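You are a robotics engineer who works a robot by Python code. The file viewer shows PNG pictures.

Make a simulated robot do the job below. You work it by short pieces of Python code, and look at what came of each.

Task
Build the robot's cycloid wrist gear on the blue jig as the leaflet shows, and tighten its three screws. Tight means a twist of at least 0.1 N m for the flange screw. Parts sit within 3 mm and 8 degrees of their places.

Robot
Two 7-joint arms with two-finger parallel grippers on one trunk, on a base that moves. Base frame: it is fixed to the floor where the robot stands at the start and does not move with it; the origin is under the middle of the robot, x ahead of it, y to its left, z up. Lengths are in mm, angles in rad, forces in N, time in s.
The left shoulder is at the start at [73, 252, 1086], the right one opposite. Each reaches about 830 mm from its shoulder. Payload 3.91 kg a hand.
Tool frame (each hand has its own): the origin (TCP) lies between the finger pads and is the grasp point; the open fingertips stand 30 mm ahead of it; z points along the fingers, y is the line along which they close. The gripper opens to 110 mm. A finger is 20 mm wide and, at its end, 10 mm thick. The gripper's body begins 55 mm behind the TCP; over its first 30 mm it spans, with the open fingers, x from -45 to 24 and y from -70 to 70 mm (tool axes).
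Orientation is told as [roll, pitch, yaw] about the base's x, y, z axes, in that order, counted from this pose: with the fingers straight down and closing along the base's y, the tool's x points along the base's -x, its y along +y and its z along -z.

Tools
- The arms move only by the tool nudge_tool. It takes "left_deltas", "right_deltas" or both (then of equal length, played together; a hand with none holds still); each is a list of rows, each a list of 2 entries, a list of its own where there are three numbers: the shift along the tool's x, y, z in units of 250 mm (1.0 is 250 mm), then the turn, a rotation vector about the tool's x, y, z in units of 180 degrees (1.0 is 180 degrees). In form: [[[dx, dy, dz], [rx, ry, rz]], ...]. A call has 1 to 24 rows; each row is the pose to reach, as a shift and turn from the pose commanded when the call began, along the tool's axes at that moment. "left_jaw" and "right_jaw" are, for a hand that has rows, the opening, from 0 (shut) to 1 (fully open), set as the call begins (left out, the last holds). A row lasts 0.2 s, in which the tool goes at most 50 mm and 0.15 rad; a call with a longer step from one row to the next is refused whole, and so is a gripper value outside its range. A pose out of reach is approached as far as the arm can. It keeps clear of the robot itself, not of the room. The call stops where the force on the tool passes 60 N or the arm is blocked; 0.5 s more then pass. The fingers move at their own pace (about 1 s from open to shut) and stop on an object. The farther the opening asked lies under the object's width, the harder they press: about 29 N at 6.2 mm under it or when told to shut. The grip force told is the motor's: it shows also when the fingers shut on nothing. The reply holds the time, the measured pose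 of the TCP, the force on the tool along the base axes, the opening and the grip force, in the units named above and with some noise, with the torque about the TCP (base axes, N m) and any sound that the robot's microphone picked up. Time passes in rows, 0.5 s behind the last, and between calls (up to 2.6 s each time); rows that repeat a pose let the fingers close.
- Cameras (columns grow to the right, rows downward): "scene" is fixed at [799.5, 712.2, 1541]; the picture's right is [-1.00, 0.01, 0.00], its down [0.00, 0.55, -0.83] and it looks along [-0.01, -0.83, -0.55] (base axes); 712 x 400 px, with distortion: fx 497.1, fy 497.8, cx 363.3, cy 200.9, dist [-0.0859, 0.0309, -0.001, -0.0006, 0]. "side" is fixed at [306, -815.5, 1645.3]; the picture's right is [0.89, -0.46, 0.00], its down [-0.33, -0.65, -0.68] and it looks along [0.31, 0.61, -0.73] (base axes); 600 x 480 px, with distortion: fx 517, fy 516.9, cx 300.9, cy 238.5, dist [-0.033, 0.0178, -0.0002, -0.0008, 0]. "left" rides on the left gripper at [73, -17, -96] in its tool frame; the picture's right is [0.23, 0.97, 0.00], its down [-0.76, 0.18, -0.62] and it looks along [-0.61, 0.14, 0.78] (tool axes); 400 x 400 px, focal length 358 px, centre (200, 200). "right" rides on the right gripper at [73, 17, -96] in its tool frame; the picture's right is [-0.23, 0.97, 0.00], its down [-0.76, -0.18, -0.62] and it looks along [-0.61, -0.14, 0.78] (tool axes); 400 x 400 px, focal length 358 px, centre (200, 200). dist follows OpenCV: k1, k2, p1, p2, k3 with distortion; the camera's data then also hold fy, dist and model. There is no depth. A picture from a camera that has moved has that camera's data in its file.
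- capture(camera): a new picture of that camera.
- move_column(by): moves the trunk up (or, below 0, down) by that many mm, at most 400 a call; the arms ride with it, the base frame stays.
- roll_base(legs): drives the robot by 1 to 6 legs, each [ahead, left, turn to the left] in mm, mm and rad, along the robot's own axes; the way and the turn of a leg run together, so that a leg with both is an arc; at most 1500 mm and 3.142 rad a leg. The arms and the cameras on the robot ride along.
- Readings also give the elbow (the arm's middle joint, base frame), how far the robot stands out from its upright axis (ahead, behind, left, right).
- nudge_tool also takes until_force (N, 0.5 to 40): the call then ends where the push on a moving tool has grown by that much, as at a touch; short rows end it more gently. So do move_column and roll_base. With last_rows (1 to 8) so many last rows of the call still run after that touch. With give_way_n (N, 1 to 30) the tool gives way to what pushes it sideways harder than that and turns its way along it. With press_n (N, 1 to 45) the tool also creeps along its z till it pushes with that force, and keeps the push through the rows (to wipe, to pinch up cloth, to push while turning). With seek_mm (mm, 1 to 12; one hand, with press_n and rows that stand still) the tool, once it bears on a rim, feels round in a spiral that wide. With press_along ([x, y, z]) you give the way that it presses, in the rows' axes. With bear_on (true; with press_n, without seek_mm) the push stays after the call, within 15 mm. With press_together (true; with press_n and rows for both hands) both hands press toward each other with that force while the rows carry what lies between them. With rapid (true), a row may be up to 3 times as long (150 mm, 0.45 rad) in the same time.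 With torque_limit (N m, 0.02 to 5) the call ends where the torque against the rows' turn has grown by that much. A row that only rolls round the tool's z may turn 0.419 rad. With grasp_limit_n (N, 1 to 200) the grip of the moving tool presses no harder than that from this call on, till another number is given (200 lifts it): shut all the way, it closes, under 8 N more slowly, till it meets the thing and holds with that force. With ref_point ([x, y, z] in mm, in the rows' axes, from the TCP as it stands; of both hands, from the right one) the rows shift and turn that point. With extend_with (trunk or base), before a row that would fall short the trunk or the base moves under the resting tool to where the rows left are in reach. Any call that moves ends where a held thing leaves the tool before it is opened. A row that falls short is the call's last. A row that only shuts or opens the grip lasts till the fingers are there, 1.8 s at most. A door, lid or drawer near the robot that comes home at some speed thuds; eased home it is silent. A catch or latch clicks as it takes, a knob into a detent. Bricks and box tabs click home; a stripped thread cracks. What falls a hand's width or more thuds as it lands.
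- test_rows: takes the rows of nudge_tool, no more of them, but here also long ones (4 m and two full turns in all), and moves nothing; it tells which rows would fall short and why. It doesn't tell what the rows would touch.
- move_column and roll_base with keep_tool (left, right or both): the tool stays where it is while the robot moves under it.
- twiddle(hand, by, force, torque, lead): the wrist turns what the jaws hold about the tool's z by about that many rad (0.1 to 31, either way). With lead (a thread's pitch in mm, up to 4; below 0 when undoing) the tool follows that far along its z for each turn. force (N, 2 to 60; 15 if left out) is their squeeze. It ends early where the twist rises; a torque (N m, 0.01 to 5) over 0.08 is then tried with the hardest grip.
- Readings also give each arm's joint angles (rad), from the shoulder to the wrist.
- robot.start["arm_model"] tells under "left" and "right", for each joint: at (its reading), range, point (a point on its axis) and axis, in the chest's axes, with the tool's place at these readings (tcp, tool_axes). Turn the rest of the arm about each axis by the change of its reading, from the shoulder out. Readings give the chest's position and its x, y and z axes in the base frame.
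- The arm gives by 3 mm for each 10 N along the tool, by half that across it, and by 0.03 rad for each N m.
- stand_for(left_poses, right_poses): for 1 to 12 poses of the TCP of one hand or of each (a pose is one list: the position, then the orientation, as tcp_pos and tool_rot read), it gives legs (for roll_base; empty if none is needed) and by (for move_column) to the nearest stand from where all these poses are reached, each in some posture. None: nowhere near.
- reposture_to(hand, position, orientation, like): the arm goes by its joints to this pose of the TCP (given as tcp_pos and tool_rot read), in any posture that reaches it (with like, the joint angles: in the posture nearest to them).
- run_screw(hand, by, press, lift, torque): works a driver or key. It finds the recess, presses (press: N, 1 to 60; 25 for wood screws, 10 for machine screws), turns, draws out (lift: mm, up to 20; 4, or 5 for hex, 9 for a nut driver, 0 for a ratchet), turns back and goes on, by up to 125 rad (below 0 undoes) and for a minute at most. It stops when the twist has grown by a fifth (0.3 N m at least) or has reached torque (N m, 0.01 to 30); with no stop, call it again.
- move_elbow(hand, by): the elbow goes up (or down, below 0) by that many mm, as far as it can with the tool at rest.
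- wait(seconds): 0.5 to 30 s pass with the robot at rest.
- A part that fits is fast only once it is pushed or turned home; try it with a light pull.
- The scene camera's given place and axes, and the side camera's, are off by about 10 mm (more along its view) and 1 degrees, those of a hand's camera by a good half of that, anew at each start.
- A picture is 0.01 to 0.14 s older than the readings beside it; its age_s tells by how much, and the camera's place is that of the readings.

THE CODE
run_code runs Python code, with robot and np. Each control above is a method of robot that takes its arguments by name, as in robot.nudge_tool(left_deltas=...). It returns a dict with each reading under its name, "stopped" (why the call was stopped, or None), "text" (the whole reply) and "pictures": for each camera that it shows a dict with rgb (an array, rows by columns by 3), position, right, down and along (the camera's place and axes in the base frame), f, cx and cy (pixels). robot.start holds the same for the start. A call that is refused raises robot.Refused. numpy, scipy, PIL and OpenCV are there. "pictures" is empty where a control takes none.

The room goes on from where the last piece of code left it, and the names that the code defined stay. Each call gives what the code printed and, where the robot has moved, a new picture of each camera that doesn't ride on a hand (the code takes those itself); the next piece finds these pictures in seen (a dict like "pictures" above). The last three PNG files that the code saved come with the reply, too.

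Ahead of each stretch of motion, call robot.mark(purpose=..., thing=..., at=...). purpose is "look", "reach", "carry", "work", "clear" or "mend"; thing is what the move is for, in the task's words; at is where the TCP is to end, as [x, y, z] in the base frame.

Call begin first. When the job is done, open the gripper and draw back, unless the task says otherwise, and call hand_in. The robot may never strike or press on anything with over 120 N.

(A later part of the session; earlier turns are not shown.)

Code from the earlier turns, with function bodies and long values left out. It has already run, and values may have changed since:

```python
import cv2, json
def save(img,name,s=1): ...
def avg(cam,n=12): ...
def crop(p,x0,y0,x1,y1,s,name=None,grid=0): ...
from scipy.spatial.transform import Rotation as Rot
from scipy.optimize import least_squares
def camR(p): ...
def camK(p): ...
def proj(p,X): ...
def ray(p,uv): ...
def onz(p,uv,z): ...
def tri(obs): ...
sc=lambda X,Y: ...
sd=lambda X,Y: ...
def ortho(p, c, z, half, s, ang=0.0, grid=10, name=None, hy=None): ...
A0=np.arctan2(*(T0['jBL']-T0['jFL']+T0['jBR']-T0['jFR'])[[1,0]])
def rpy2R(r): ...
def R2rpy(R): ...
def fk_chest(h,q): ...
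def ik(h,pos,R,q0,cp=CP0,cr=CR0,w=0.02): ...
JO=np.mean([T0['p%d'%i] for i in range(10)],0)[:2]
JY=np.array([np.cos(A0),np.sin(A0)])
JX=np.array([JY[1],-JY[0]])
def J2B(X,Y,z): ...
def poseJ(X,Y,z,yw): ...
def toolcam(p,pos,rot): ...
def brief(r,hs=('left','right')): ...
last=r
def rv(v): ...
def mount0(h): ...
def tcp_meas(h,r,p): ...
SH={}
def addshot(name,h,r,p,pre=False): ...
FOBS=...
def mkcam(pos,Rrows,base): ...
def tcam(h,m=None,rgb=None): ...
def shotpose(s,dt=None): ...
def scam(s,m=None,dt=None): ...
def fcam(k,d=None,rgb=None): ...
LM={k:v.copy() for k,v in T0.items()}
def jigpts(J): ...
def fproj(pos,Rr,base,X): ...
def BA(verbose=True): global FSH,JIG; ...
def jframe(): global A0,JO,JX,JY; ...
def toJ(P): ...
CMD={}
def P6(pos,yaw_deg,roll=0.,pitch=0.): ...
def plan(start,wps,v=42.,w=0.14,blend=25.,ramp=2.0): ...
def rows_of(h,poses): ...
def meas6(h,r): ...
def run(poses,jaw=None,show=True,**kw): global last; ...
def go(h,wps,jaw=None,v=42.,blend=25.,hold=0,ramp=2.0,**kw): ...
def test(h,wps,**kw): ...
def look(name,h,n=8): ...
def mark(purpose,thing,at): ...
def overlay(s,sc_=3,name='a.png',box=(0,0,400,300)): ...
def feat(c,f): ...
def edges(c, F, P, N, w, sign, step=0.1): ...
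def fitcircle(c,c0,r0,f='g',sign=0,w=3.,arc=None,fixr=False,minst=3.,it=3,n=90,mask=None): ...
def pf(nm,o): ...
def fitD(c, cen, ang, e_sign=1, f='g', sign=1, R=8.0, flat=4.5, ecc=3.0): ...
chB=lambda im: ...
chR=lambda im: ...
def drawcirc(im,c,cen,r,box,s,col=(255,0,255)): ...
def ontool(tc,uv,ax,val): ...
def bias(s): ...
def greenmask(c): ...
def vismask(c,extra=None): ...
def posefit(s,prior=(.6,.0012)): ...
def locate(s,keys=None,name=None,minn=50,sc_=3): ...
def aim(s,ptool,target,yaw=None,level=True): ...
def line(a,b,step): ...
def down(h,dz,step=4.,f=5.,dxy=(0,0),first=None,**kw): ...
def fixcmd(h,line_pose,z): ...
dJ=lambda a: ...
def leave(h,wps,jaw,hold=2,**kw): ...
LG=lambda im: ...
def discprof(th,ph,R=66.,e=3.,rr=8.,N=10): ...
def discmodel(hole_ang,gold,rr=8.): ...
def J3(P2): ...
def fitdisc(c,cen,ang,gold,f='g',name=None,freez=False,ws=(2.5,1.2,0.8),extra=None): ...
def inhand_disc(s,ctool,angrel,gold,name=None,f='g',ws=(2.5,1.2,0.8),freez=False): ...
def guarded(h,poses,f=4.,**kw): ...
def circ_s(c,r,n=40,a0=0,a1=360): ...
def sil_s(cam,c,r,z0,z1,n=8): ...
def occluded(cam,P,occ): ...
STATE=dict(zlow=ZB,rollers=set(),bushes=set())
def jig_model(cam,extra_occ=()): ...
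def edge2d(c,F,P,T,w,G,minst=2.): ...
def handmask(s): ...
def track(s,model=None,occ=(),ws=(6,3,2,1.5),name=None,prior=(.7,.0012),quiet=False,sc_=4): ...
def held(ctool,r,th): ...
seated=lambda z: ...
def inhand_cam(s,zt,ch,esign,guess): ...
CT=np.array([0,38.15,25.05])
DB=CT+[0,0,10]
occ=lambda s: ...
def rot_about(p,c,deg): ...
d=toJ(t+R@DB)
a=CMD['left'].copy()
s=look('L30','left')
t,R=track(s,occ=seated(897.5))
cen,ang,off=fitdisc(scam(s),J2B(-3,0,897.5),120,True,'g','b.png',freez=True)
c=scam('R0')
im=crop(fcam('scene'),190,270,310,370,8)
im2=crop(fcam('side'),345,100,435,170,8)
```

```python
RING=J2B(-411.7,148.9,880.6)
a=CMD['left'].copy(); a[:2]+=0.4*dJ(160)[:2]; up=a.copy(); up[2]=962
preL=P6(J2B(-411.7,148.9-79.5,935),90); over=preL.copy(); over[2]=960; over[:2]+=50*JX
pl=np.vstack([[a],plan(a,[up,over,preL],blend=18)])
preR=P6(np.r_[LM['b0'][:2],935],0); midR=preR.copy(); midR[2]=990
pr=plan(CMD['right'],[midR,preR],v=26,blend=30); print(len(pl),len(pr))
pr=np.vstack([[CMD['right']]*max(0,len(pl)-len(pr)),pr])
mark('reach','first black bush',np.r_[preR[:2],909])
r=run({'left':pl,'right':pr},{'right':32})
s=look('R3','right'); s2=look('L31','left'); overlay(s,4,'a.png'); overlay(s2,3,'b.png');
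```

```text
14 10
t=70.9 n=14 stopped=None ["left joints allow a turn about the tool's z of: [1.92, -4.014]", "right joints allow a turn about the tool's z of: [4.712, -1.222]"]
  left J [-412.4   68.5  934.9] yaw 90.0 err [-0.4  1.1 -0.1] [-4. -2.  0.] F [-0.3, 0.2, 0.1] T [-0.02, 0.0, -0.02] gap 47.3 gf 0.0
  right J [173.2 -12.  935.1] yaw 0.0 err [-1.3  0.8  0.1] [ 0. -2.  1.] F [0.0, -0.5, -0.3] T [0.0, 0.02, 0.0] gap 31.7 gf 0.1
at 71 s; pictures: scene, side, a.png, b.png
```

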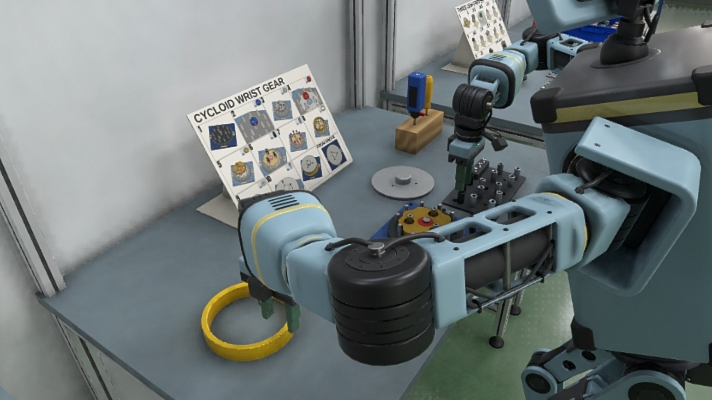

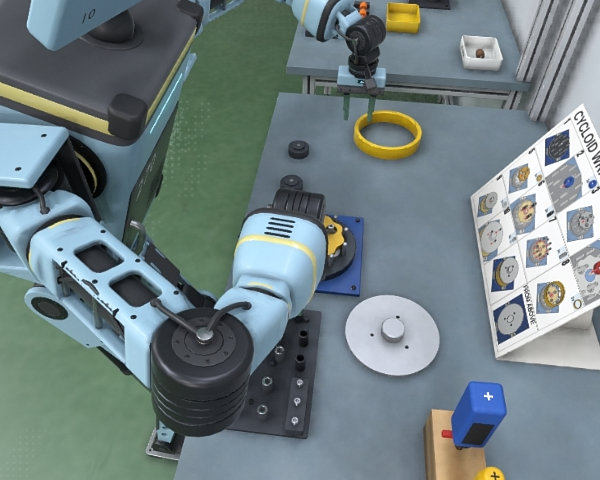

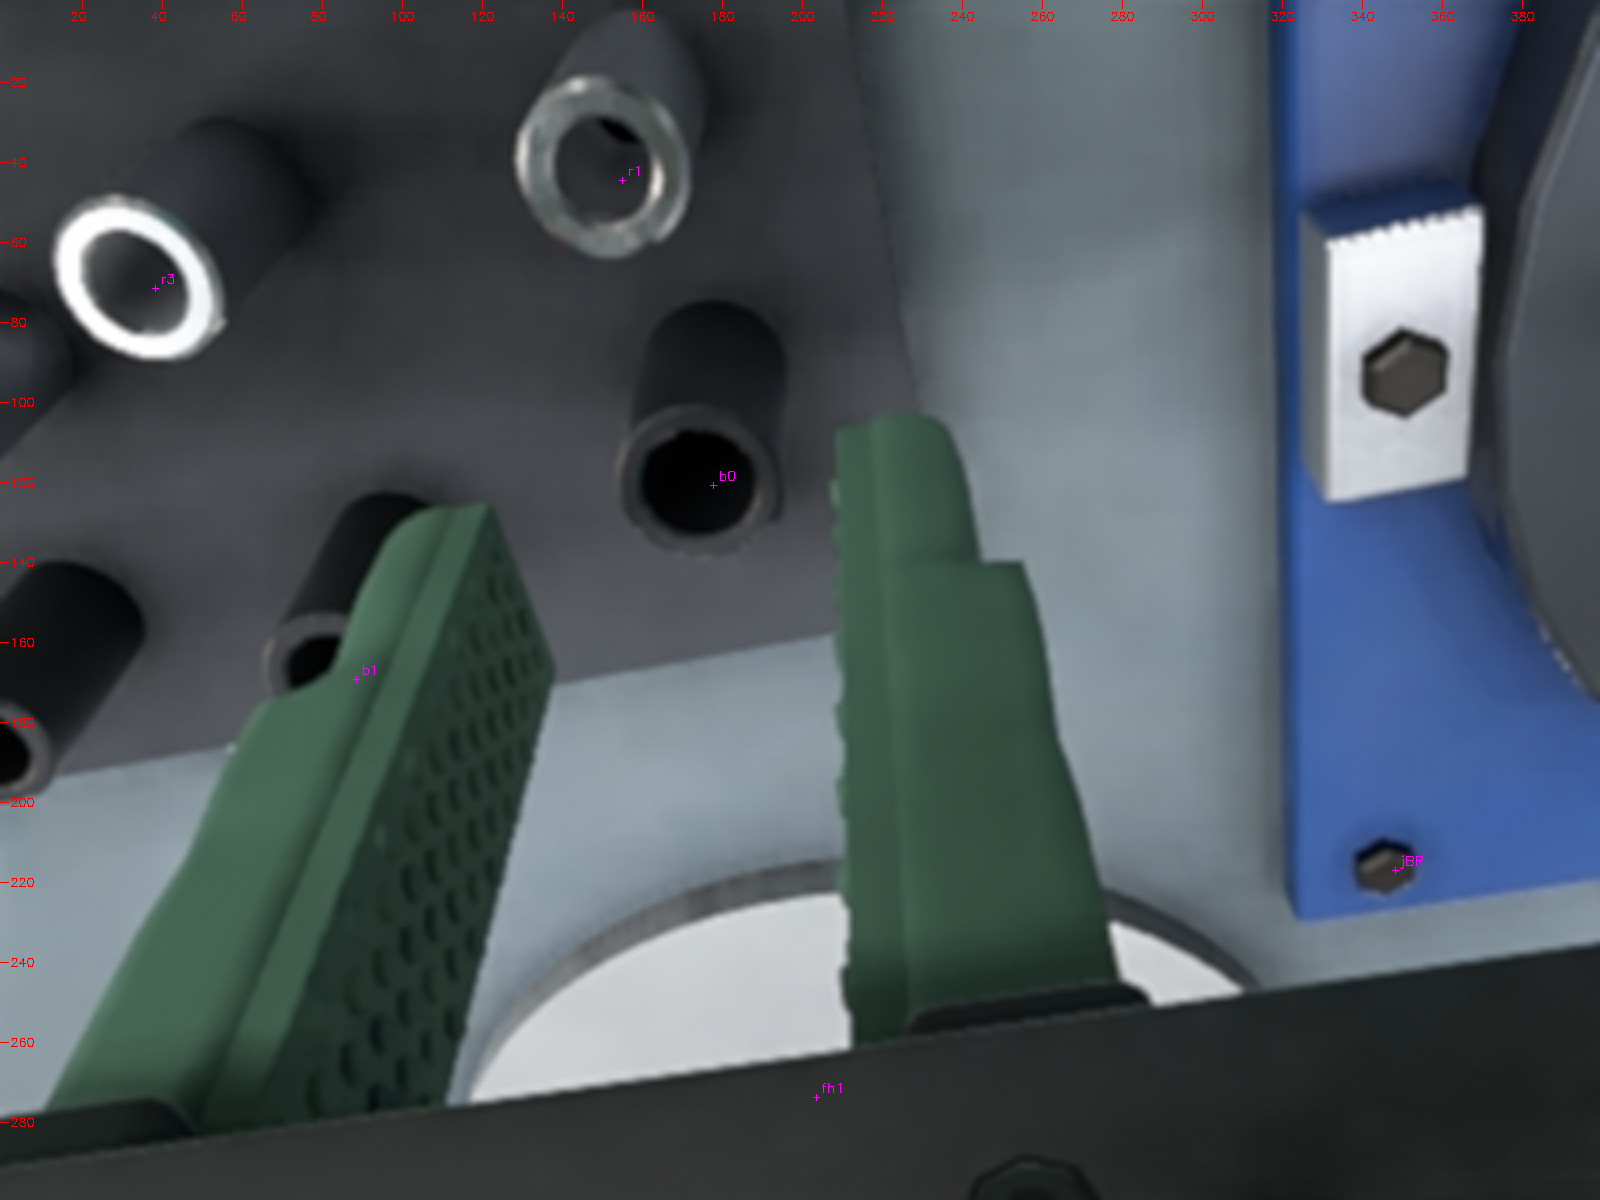

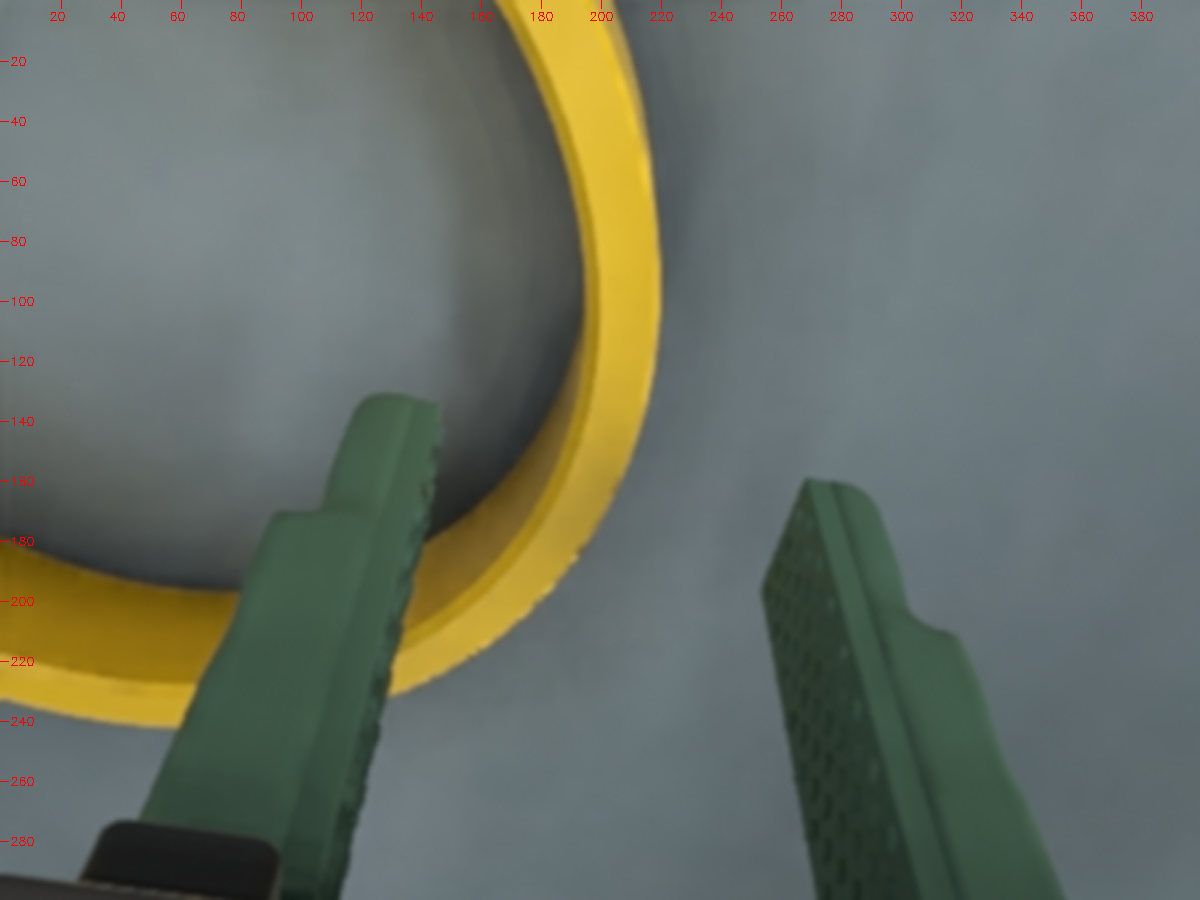

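```python
s=SH['R3']; c=scam(s); m=vismask(c)
for k,uv,ro in(('r1',(603,167),8),('r3',(138,277),8),('b0',(700,480),9)):
    X=onz(c,np.array(uv)/4-.5,LM[k][2])[0]
    o=fitcircle(c,X,ro,'g',-1,w=1.2,minst=1,mask=m); pf(k+' out',o); o2=fitcircle(c,X,4.8 if k[0]=='r' else 6.2,'g',1,w=1.2,minst=1,mask=m); pf(k+' in',o2)
    s['obs'][k]=(o['uv']+o2['uv'])/2
s['obs']['jBR']=np.array([1384/4-.5,869/4-.5])
FOBS['right']+=[((10,-15.85,30),(488/4-.5,502/4-.5)),((-10,-15.85,30),(556/4-.5,672/4-.5)),((10,15.85,30),(835/4-.5,429/4-.5))]
BA(); jframe()
for k in('b0','b1','r1','r3'): print(k,toJ(LM[k]))
c=scam('R3'); box=(110,0,220,150); im=crop(dict(rgb=255*(np.clip(c['rgb'],0,255)/200).clip(0,1)**.7),*box,8)
for k,ro,ri in(('r1',8,4.8),('b0',9,6.2)):
    for dz,col in((0,(0,255,0)),(-28,(255,255,0)),(-32,(255,0,255))):
        drawcirc(im,c,LM[k]+[0,0,dz],ro,np.array(box),8,col)
    drawcirc(im,c,LM[k],ri,np.array(box),8,(0,255,0))
save(im,'a.png'); print(bias('R3'))
```

```text
r1 out J [174.94 -43.93 886.88] r 8.05 med 0.09 n 80 uv [150.5  42. ]
r1 in J [175.05 -43.85 886.88] r 4.66 med 0.08 n 81 uv [150.2  42.3]
r3 out J [223.32 -43.56 886.88] r 7.44 med 0.01 n 89 uv [33.2 70.8]
r3 in J [223.21 -43.62 886.88] r 5.13 med 0.08 n 90 uv [33.3 70.6]
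b0 out J [175.02 -11.84 886.82] r 8.35 med 0.19 n 57 uv [172.9 119. ]
b0 in J [174.68 -11.04 886.82] r 6.16 med 0.10 n 90 uv [174.1 120.6]
scene rms 0.21 [] 
side rms 0.20 [] 
left rms 0.50 [(2, [0.9, -0.5])] 
right rms 0.58 [(3, [-0.7, -1.1])] 
R0 rms 0.24 [] [ 0.9 -0.8  0.4 -0.2  0.3  0. ]
R2 rms 0.20 [] [ 0.1  0.5  0.6  0.3 -0.4 -0.7]
L0 rms 0.09 [] [ 0.2  0.   0.3 -0.1 -0.2  0. ]
L2 rms 0.20 [] [ 0.1 -0.2  0.1 -0.2 -0.1  0. ]
L3 rms 0.12 [] [ 0.   0.8 -0.3  0.1  0.2 -0.2]
L5 rms 0.30 [] [-0.1 -0.7  0.3 -0.3 -0.7  0.7]
L6 rms 0.58 [('p2', [-1.2, 0.3])] [-0.4 -0.4 -0.1  0.1 -0.1  0. ]
L7 rms 0.20 [] [ 0.1  0.7 -0.4 -0.1  0.3 -0.4]
L8 rms 0.08 [] [-0.2 -0.  -0.1  0.   0.1 -0. ]
L11 rms 0.18 [] [-0.1 -0.5  0.1 -0.  -0.   0.1]
L12 rms 0.63 [('q0', [0.7, 0.8])] [-0.5 -0.3 -0.3  0.2  0.5 -0.1]
R3 rms 0.09 [] [ 1.3  0.5 -0.   0.2 -0.3  0.1]
scene [-0.65 -4.47 -0.88 -0.52 -0.12  0.01] side [-0.04  0.64  3.23 -0.31 -0.54  0.4 ]
mL [ 5.32 -1.53  3.69  0.3  -0.06  0.41] sd [0.31 0.28 0.77 0.08 0.09 0.08]
mR [-8.16  9.88  3.42  0.62 -0.36 -0.49] sd [0.35 0.34 0.79 0.11 0.13 0.09]
JIG [ 653.65 -197.43   -0.58   65.97   37.14  905.53  911.55] -33.39620050667445 sd [0.27 0.26 0.   0.15 0.14 0.82 0.85] FSH [ 9.79 29.92  0.88]
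b0 [173.44 -10.71 887.11]
b1 [221.31   4.67 887.15]
r1 [173.59 -43.12 887.22]
r3 [221.78 -42.91 887.23]
[-0.77  0.86  0.19 -0.   -0.    0.  ]
at 71 s; pictures: a.png
```

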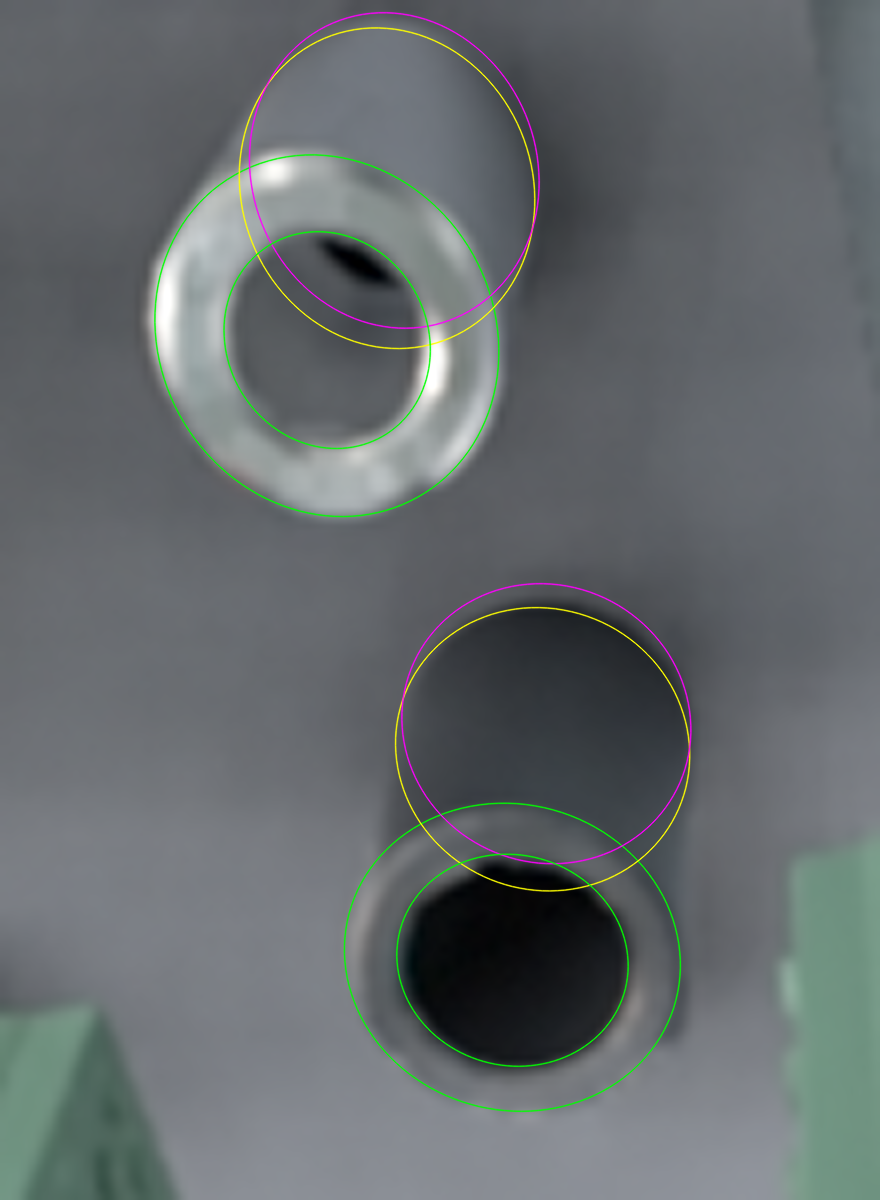

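```python
ZT=887.1
g=aim('R3',np.zeros(3),np.r_[LM['b0'][:2],ZT-8+30],0)
r=go('right',[g],v=14)
r=run({'right':[CMD['right']]},{'right':0})
assert 14<r['right_finger_gap']<19
s=look('R4','right')
pre=P6(np.r_[LM['q0'][:2],968],0)-bias('R3')*[1,1,1,0,0,0]
up=CMD['right'].copy(); up[2]=978; over=pre.copy(); over[2]=980
mark('carry','first black bush',np.r_[pre[:2],929])
r=go('right',[up,over,pre],blend=25,v=36)
s=look('R5','right'); overlay('R4',3,'b.png')
tube=held(np.array([0,0,22.]),10,30)
t,R=track(s,occ=lambda s:tube(s)+seated(897.8),name='a.png')
```

```text
t=72.1 n=4 stopped=None ["right joints allow a turn about the tool's z of: [4.712, -1.222]"]
  right J [172.5  -9.7 912.3] yaw 0.1 err [0.6 1.1 3.4] [-1. -3.  2.] F [0.8, -0.4, 0.7] T [0.0, 0.03, -0.03] gap 31.7 gf 0.0
t=72.6 n=1 stopped=None ['left_mean force: [-0.1, 0.24, 0.05]', 'right_mean force: [0.32, 0.18, 0.31]', "right joints allow a turn about the tool's z of: [4.712, -1.222]"]
  right J [173.3 -10.4 910.2] yaw 0.1 err [-0.4  0.8  1.3] [-1. -3.  2.] F [-0.4, -0.4, -0.3] T [0.0, 0.0, -0.01] gap 16.6 gf 28.4
t=74.6 n=8 stopped=None ["right joints allow a turn about the tool's z of: [4.538, -1.396]"]
  right J [ 36.4   3.2 969.4] yaw -0.1 err [ 2.3 -0.3  1.6] [ 0.  0. -1.] F [0.1, 0.3, -0.5] T [0.01, -0.04, -0.05] gap 16.6 gf 29.6
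track J [ 37.05   2.27 968.76] rpy [-0.01  0.03  0.  ] inl 210/247 med 0.24 dt [-0.   0.1  0.1  0.1 -0.2 -0.3] bias [ 1.2 -0.3  1.  -0.1  0.6  0. ]
at 75 s; pictures: scene, side, b.png, a.png
```

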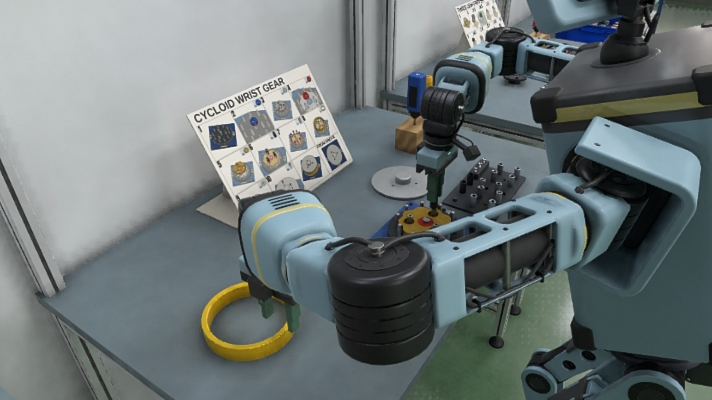

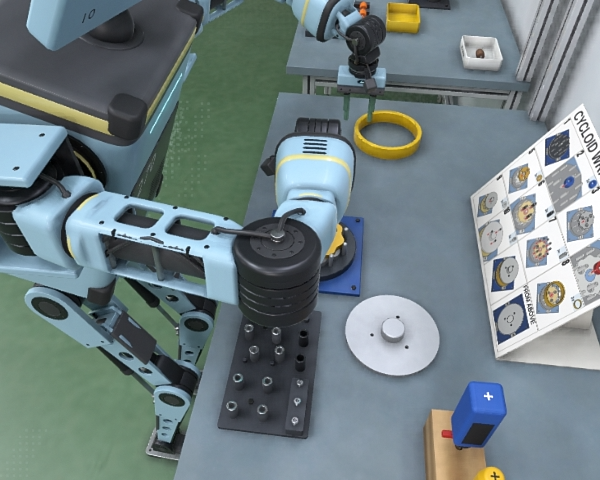

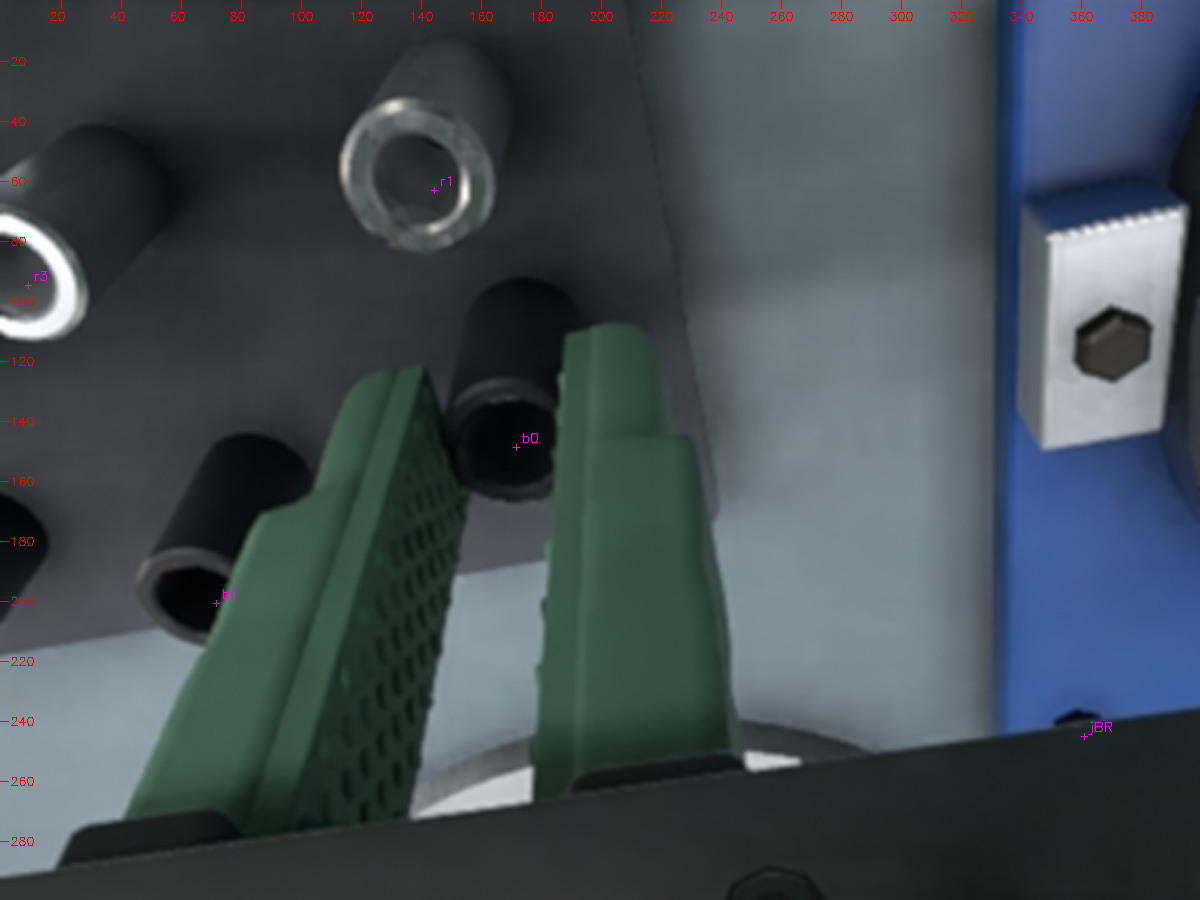

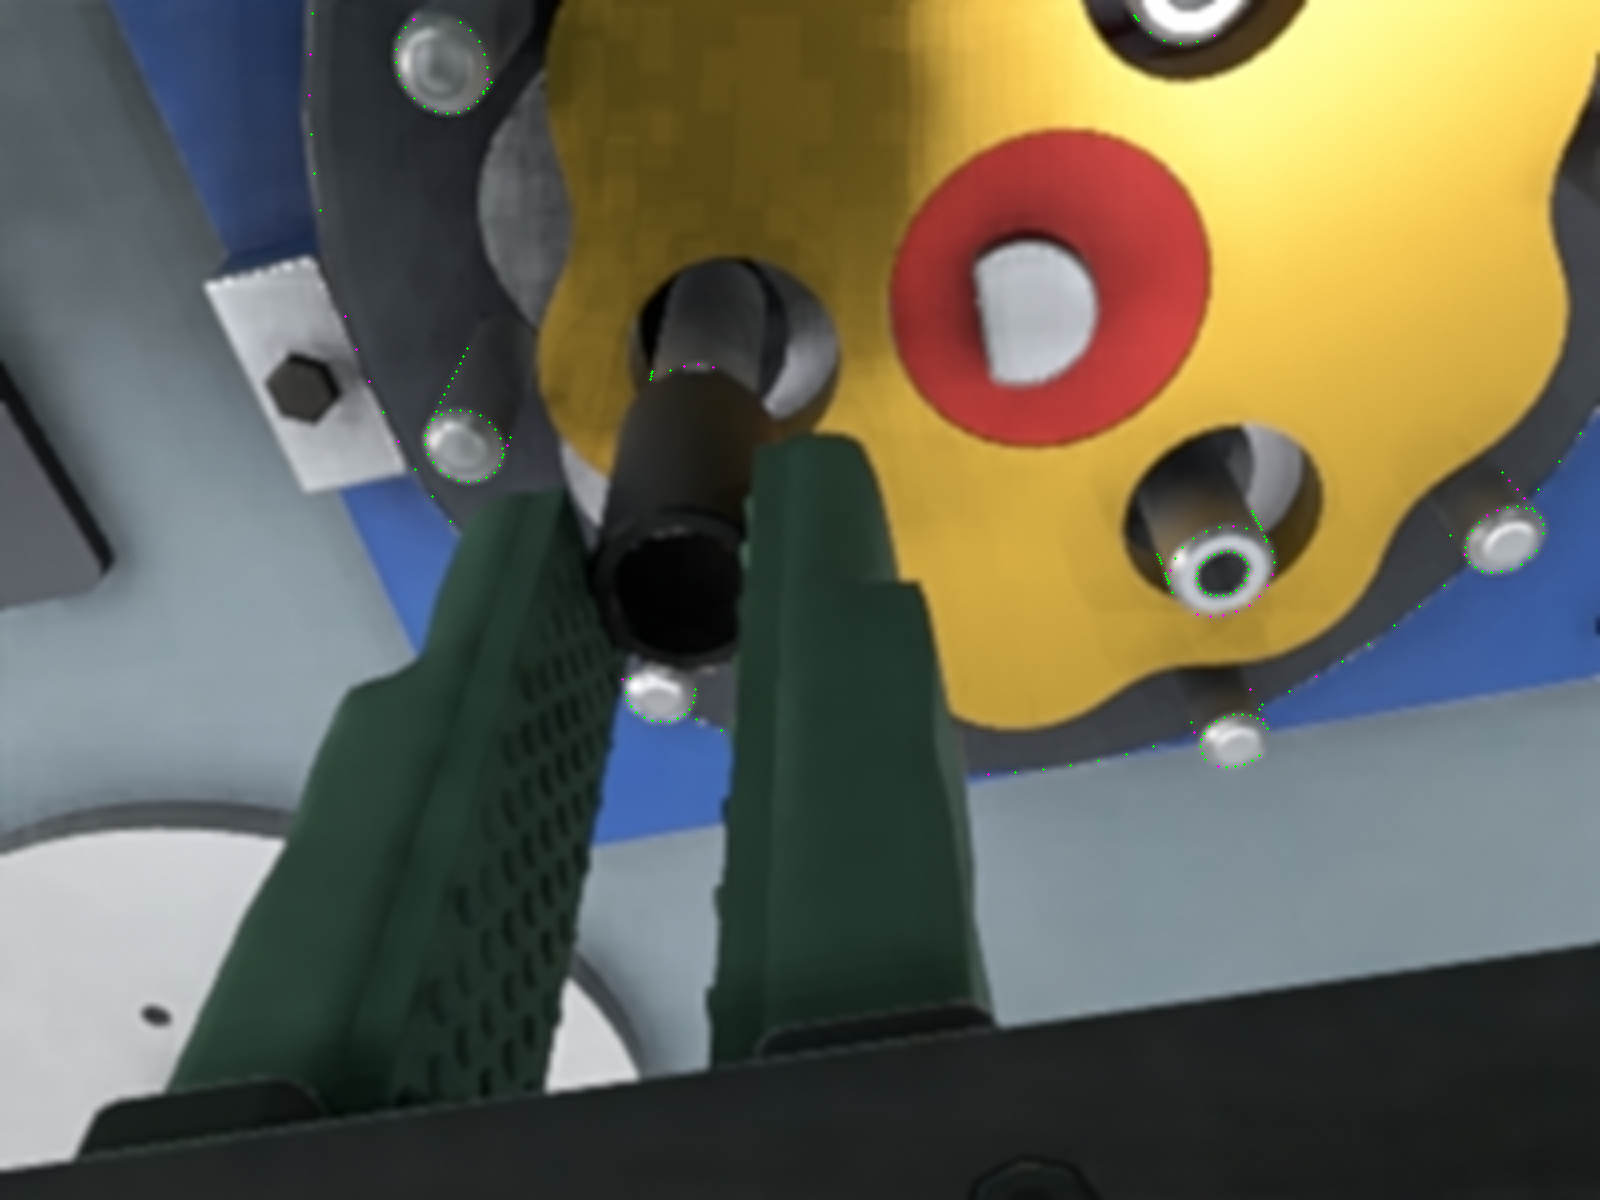

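```python
def relook(name,h,n=8):
    p=avg(h,n); s=addshot(name,h,last,p); mp,mR=mount0(h); R=camR(p).T@mR; s['R']=R; s['t']=np.asarray(p['position'])-R@mp; s['cmd']=CMD[h].copy(); return s
def fit_tube(s,z0,ro,ri,name=None,x0=(0,0,0),quiet=False,L=30.):
    tc=tcam(s['h'],rgb=s['rgb']); F=40*np.log(feat(s,'g')+12); G=handmask(s); o=tc['position']
    def model(x):
        ax=np.array([np.sin(x[2]),0,np.cos(x[2])]); e1=np.array([np.cos(x[2]),0,-np.sin(x[2])]); e2=np.array([0,1.,0]); top=np.array([x[0],x[1],z0]); out=[]
        def ci(c,r,a0,a1,n):
            a=np.radians(np.linspace(a0,a1,n))[:,None]; return c+r*(np.cos(a)*e1+np.sin(a)*e2), -np.sin(a)*e1+np.cos(a)*e2
        d=o-top; ph=np.degrees(np.arctan2(d@e2,d@e1)); hw=np.degrees(np.arccos(ro/np.hypot(d@e1,d@e2)))
        out.append(ci(top+.3*ax,ri+x[3],0,350,36)); out.append(ci(top+.3*ax,ro+x[4],ph+120,ph+240,14)); out.append(ci(top+(L-.3)*ax,ro+x[4],ph-75,ph+75,26))
        for sg in(-1,1):
            a=np.radians(ph+sg*hw); b=top+(ro+x[4])*(np.cos(a)*e1+np.sin(a)*e2); out.append((b+np.linspace(6,L-2,12)[:,None]*ax,np.tile(ax,(12,1))))
        return np.vstack([p for p,_ in out]),np.vstack([t for _,t in out]),top+L*ax
    x=np.r_[x0,0,0].astype(float)
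    for w in(6,3,2,1.5):
        P,T,_=model(x); E,n,ok,st=edge2d(tc,F,P,T,w,G,minst=1.2)
        f=lambda x:np.r_[((proj(tc,model(x)[0][ok])-E[ok])*n[ok]).sum(1),x[2]/0.05*.3,x[3:]/.3*.3,x[1]/.5*.3]
        sol=least_squares(f,x,loss='cauchy',f_scale=w*.25); x=sol.x
    P,T,bot=model(x); e=sol.fun[:-4]
    if not quiet: print(' tube top x %.2f y %.2f tilt %.1f deg dri %.2f dro %.2f'%(x[0],x[1],np.degrees(x[2]),x[3],x[4]),'bottom',bot,'inl %d/%d'%((np.abs(e)<.6).sum(),len(e)))
    if name:
        box=np.array((130,70,220,185)); im=crop(dict(rgb=255*(np.clip(s['rgb'],0,255)/220).clip(0,1)**.65),*box,8)
        for uv in (proj(tc,P)+.5-box[:2])*8: cv2.circle(im,(int(uv[0]),int(uv[1])),1,(255,0,255),-1)
        if name!=True: save(im,name)
        s['tubeim']=im
    return bot,x,(np.abs(e)<.6).sum()
jocc=lambda s:tube(s)+seated(897.8)
s=relook('R6','right'); t,R=track(s,occ=jocc); print(SH['R5']['p']['position'],s['p']['position'])
for z0 in(22,22.8,23.6): fit_tube(s,z0,8.8,6.2)
bot,x,_=fit_tube(s,22.8,8.8,6.2,True); fit_tube(SH['R4'],22.8,8.8,6.2,True); save(np.hstack([s['tubeim'],SH['R4']['tubeim']]),'a.png')
print('bottom J',toJ(t+R@bot),'post',toJ(LM['q0']))
cen,ang,off=fitdisc(scam(s),J2B(-3,0,897.5),120,True,'g',freez=True)
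```

```text
track J [ 37.08   2.32 968.73] rpy [-0.    0.05  0.05] inl 208/247 med 0.23 dt [ 1.1 -0.   0.8  0.2 -0.7 -1. ] bias [ 1.2 -0.4  0.9 -0.   0.8  0.9]
[ 582.5 -175.4 1064. ] [ 582.5 -175.4 1064. ]
 tube top x 0.24 y 0.11 tilt 2.8 deg dri 0.39 dro -0.41 bottom [ 1.71  0.11 51.96] inl 56/68
 tube top x -0.22 y -0.05 tilt 3.0 deg dri 0.45 dro -0.34 bottom [ 1.34 -0.05 52.76] inl 57/68
 tube top x -0.68 y -0.21 tilt 3.2 deg dri 0.51 dro -0.27 bottom [ 0.97 -0.21 53.55] inl 57/69
 tube top x -0.22 y -0.05 tilt 3.0 deg dri 0.45 dro -0.34 bottom [ 1.34 -0.05 52.76] inl 57/68
 tube top x 0.27 y 0.06 tilt 1.2 deg dri 0.03 dro -0.06 bottom [ 0.89  0.06 52.79] inl 60/68
bottom J [ 37.13   0.93 915.97] post [ 37.14   0.   911.55]
disc J [ -3.32   0.43 898.1 ] ang 119.47 off(rim,bore,holes) [-0.41  0.03 -0.03] n 292 of 315
at 75 s; pictures: a.png
```

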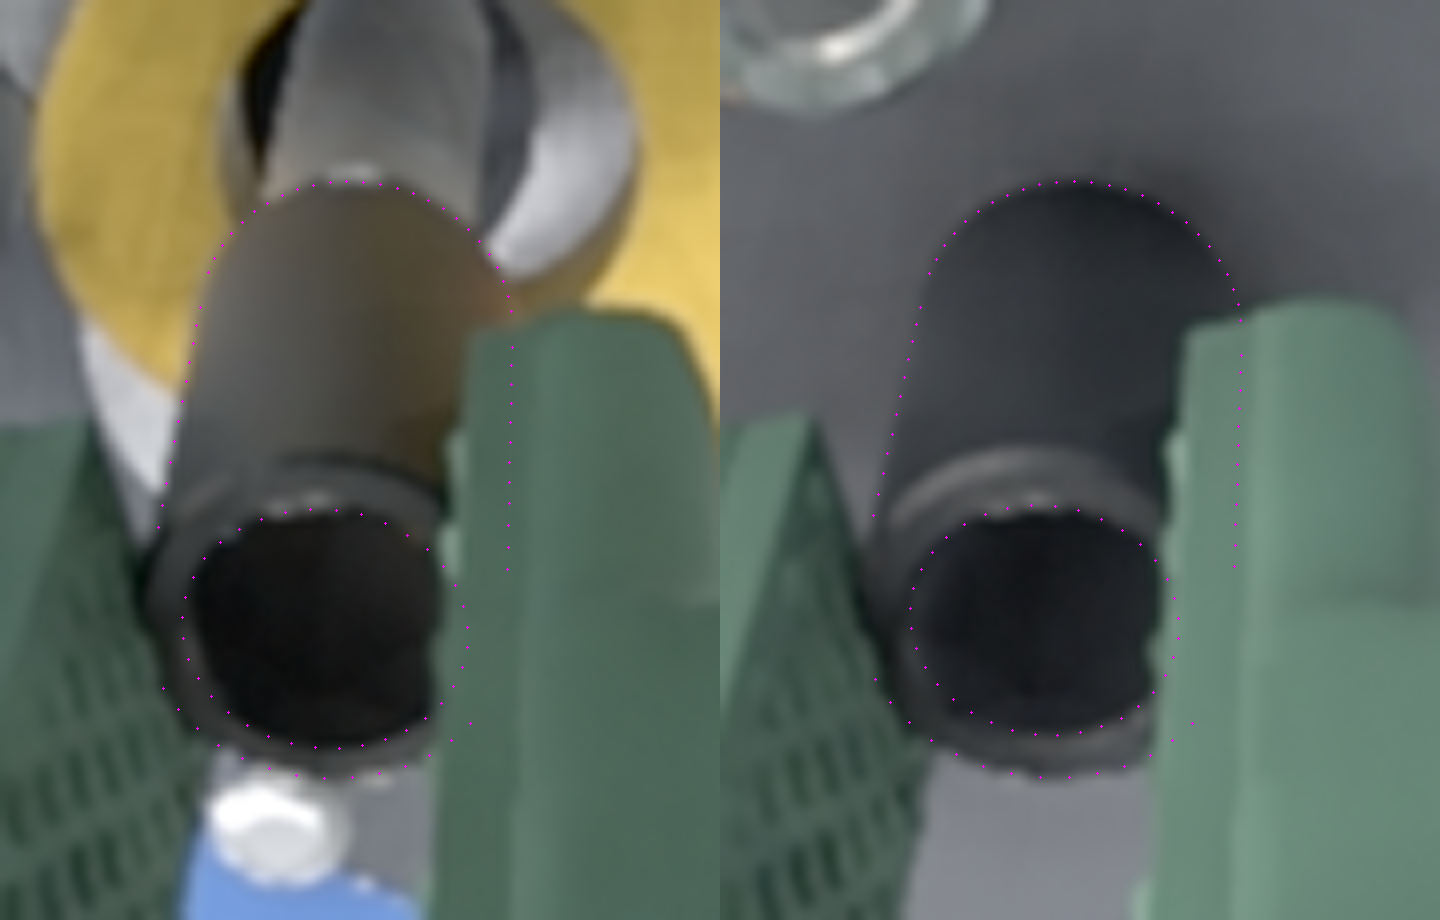

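```python
def insert(h,dxy,dz,f=7,slow=7.,step=4.5):
    a=CMD[h].copy(); a[:2]+=dxy[0]*JX+dxy[1]*JY; a[2]-=0.5; m=a.copy(); m[2]-=slow; b=a.copy(); b[2]-=dz-0.5
    return guarded(h,np.vstack([[a],line(a,m,2.4),line(m,b,step)]),f=f)
BOT=np.array([0.7,0,52.8])
r=insert('right',(0,-1.5),916-877+1.0)
s=look('R7','right'); t,R=track(s,occ=jocc,name='a.png'); print('bottom J',toJ(t+R@BOT)); fit_tube(s,22.8,8.8,6.2)
```

```text
t=77.4 n=12 stopped=None ["right joints allow a turn about the tool's z of: [4.538, -1.396]"]
  right J [ 36.1  -1.3 930.4] yaw -0.1 err [-0.   1.6  2.6] [-1. -1. -1.] F [0.2, -1.9, 2.7] T [-0.05, 0.05, 0.01] gap 16.2 gf 29.2
track J [ 36.85  -0.27 930.25] rpy [-0.04 -0.09 -0.04] inl 228/293 med 0.32 dt [ 0.7 -1.2 -0.   0.   0.  -0.2] bias [ 0.4  0.4  2.4 -0.6 -1.5 -0.7]
bottom J [ 36.88  -0.89 877.44]
 tube top x 0.21 y -0.14 tilt -1.6 deg dri 0.03 dro -0.24 bottom [-0.61 -0.14 52.79] inl 31/40
at 77 s; pictures: scene, side, a.png
```

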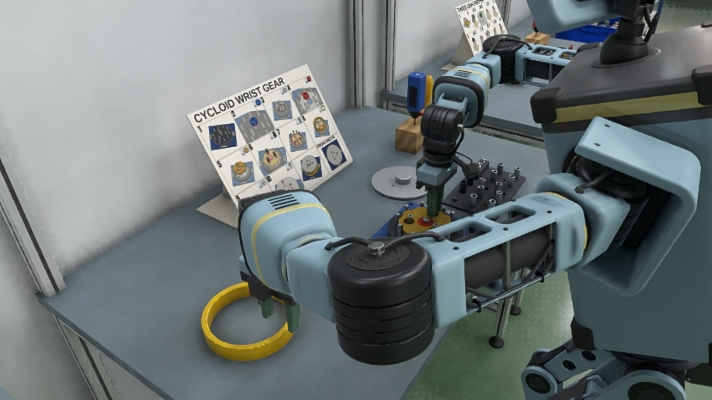

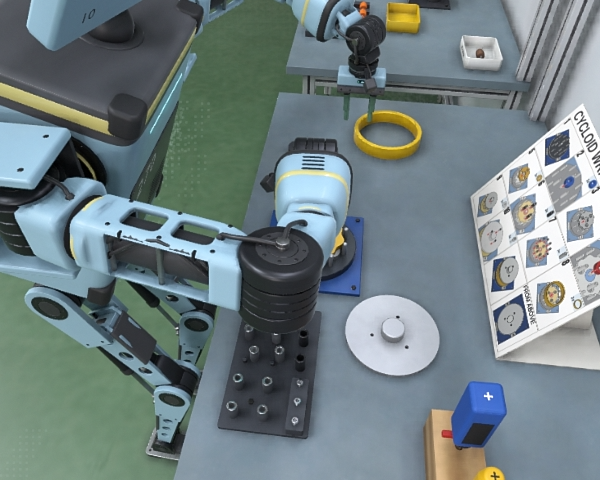

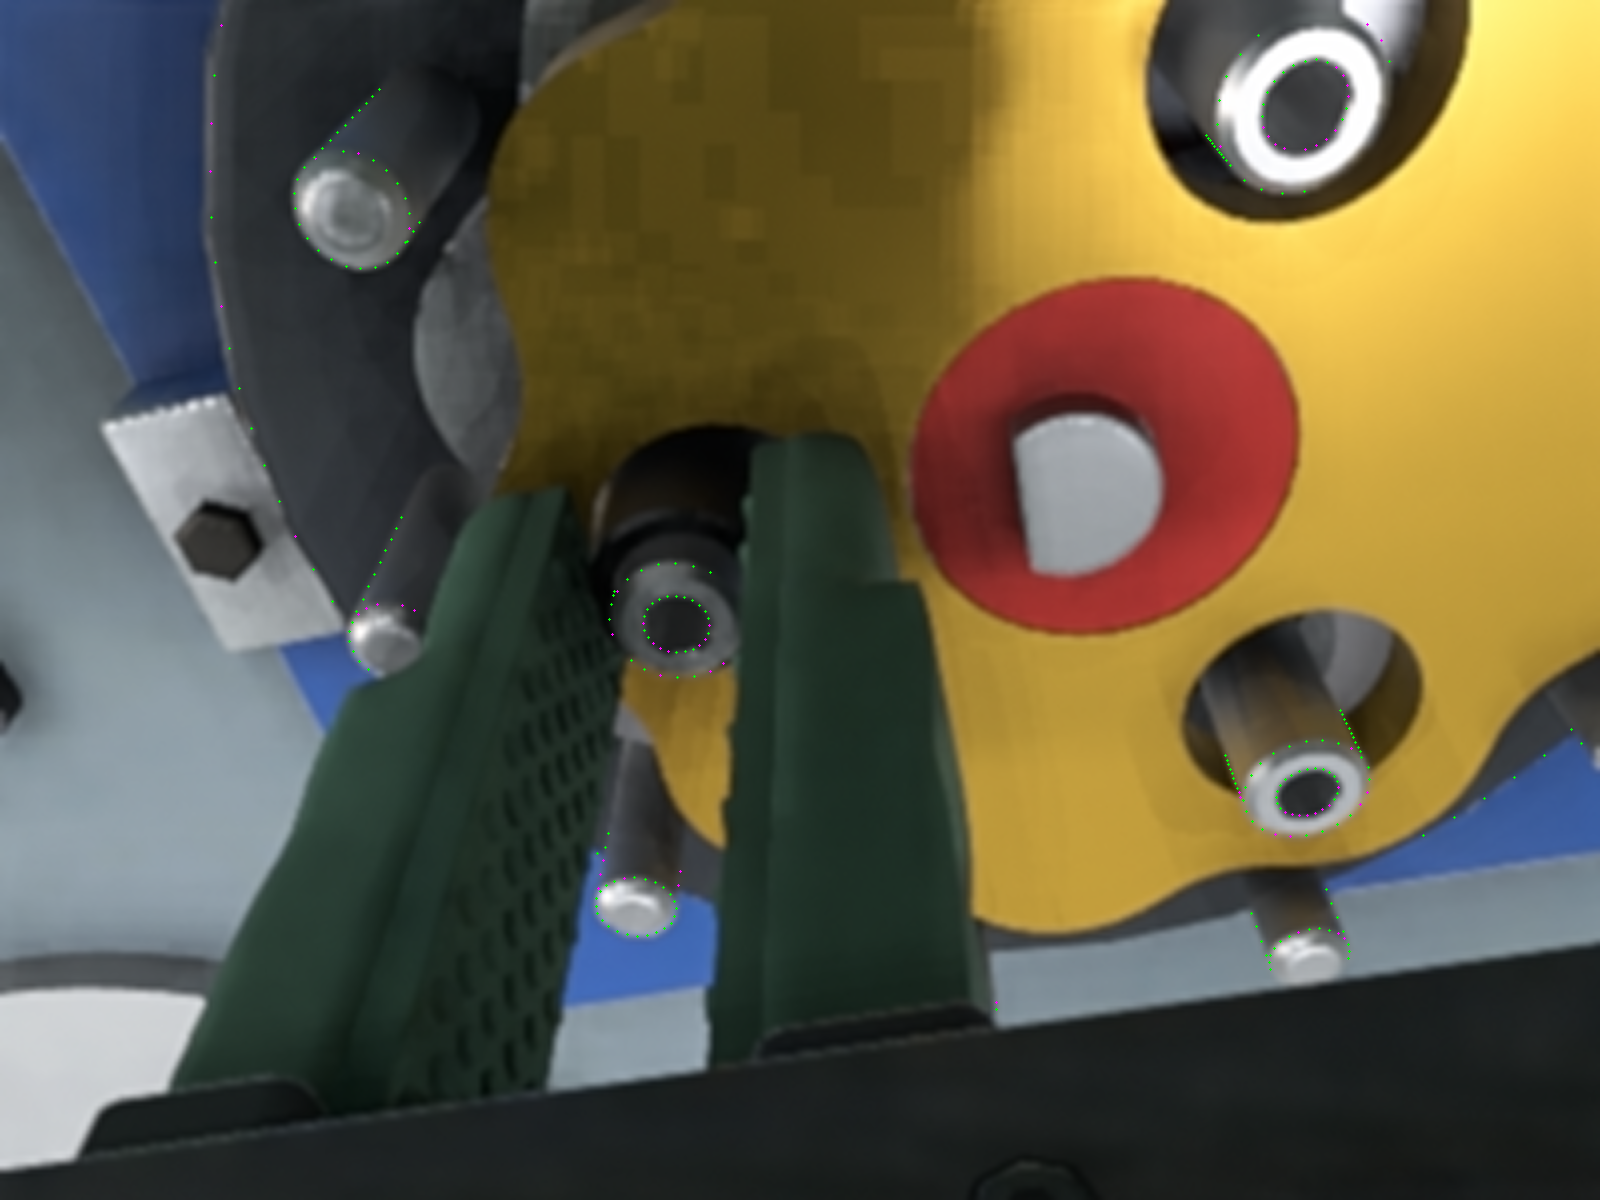

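```python
def clearance(c,yaw,gap,obst,th=10.5):
    u=dJ(yaw)[:2]; v=dJ(yaw+90)[:2]; best=99
    for (p,r) in obst:
        d=np.asarray(p)[:2]-c[:2]; a=abs(d@u); b=abs(d@v)
        da=max(gap/2-a,0,a-gap/2-th); db=max(b-10,0); best=min(best,np.hypot(da,db)-r)
    return best
TRAY={k:(9 if k[0]=='b' else 8) for k in LM if len(k)==2 and k[0] in 'rb'}; TRAY.pop('b0')
def tray_obst(ex,tray): return [(LM[k],r) for k,r in tray.items() if k!=ex]+[(LM[k],5.5) for k in('s0','s1','s2')]
def jig_obst(ex,rollers): return [(LM['p%d'%i],8 if 'p%d'%i in rollers else 4.5) for i in range(10) if 'p%d'%i!=ex]+[(LM['q%d'%i],9) for i in range(3) if 'q%d'%i!=ex]+[(np.r_[JO,0],8)]
ORDER=[('b1','q2'),('b2','q1'),('r1','p5'),('r0','p4'),('r3','p6'),('r2','p3'),('r5','p7'),('r4','p2'),('r7','p8'),('r6','p1'),('r9','p9'),('r8','p0')]
tr=dict(TRAY); ro=set(); yaws=list(range(-90,31,15)); print('     ',yaws)
for a,b in ORDER:
    gap=26 if a[0]=='b' else 25
    print(a,'tray',[round(clearance(LM[a],y,gap,tray_obst(a,tr))) for y in yaws],b,'jig',[round(clearance(LM[b],y,gap,jig_obst(b,ro))) for y in yaws]); tr.pop(a); ro.add(b)
def tube_top(s,X,ro,ri):
    c=scam(s); m=vismask(c); o2=fitcircle(c,X,ri,LG,1,w=3,minst=1,mask=m); o=fitcircle(c,o2['c'],ro,LG,0,w=1.0,minst=1,mask=m)
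    print(' top: in J',toJ(o2['c']-X+np.r_[JO,0]).round(2),'r %.2f n %d'%(o2['r'],o2['n']),'| out',toJ(o['c']-X+np.r_[JO,0]).round(2),'r %.2f n %d'%(o['r'],o['n']))
    return o2,o
BIAS_T=np.r_[(bias('R3')[:3]),0,0,0]; print(BIAS_T)
def fetch(k,yaw,jaw,what):
    pre=P6(np.r_[LM[k][:2],924],yaw)-BIAS_T; up=CMD['right'].copy(); up[2]=952; over=pre.copy(); over[2]=950
    mark('reach',what,np.r_[pre[:2],909])
    r=leave('right',[up,over,pre],jaw,blend=16,v=40)
    s=look('T'+k,'right'); s['fit']=tube_top(s,LM[k],*((8.8,6.3) if k[0]=='b' else (8,4.8))); return s
STATE['bushes'].add('q0')
s=fetch('b1',0,26,'second black bush'); overlay(s,3);
```

```text
[-90, -75, -60, -45, -30, -15, 0, 15, 30]
b1 tray [16, 15, 14, 17, 14, 14, 15, 14, 14] q2 jig [3, 2, 1, 4, 4, 7, 7, 5, 9]
b2 tray [5, 5, 10, 15, 13, 11, 13, 13, 8] q1 jig [3, 1, 3, 8, 9, 5, 7, 7, 4]
r1 tray [17, 15, 15, 18, 15, 16, 17, 16, 15] p5 jig [11, 12, 12, 11, 14, 20, 24, 20, 14]
r0 tray [32, 28, 23, 18, 15, 15, 17, 15, 15] p4 jig [8, 10, 9, 8, 5, 1, 3, 3, 2]
r3 tray [17, 15, 15, 16, 10, 6, 6, 7, 6] p6 jig [8, 9, 8, 3, 2, 3, 3, 1, 5]
r2 tray [23, 27, 26, 23, 17, 13, 11, 13, 13] p3 jig [-1, -3, -2, 4, 8, 8, 9, 10, 7]
r5 tray [12, 11, 10, 12, 17, 22, 26, 25, 21] p7 jig [-1, -2, -3, 1, 7, 10, 9, 8, 8]
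r4 tray [37, 32, 27, 24, 25, 26, 25, 25, 28] p2 jig [19, 17, 15, 12, 8, 8, 10, 8, 8]
r7 tray [17, 15, 15, 18, 15, 15, 17, 15, 15] p8 jig [19, 13, 11, 12, 8, 8, 10, 8, 8]
r6 tray [32, 28, 24, 18, 15, 16, 17, 15, 15] p1 jig [8, 10, 10, 8, 10, 14, 9, 8, 10]
r9 tray [17, 15, 15, 18, 23, 28, 31, 28, 24] p9 jig [8, 10, 8, 9, 10, 8, 9, 14, 10]
r8 tray [71, 69, 70, 72, 74, 78, 84, 79, 74] p0 jig [8, 9, 6, 1, -4, -4, -3, -4, -4]
[-0.77  0.86  0.19  0.    0.    0.  ]
t=80.0 n=10 stopped=None ["right joints allow a turn about the tool's z of: [4.887, -1.047]"]
  right J [221.6   4.7 923.2] yaw 0.1 err [-0.9  0.6 -0.6] [ 2. -1.  1.] F [0.0, 0.3, 0.2] T [0.02, 0.0, 0.01] gap 26.3 gf 0.0
 top: in J [ 0.98 -1.12  0.  ] r 6.07 n 90 | out [ 0.77 -1.3   0.  ] r 8.83 n 74
at 80 s; pictures: scene, side, a.png
```

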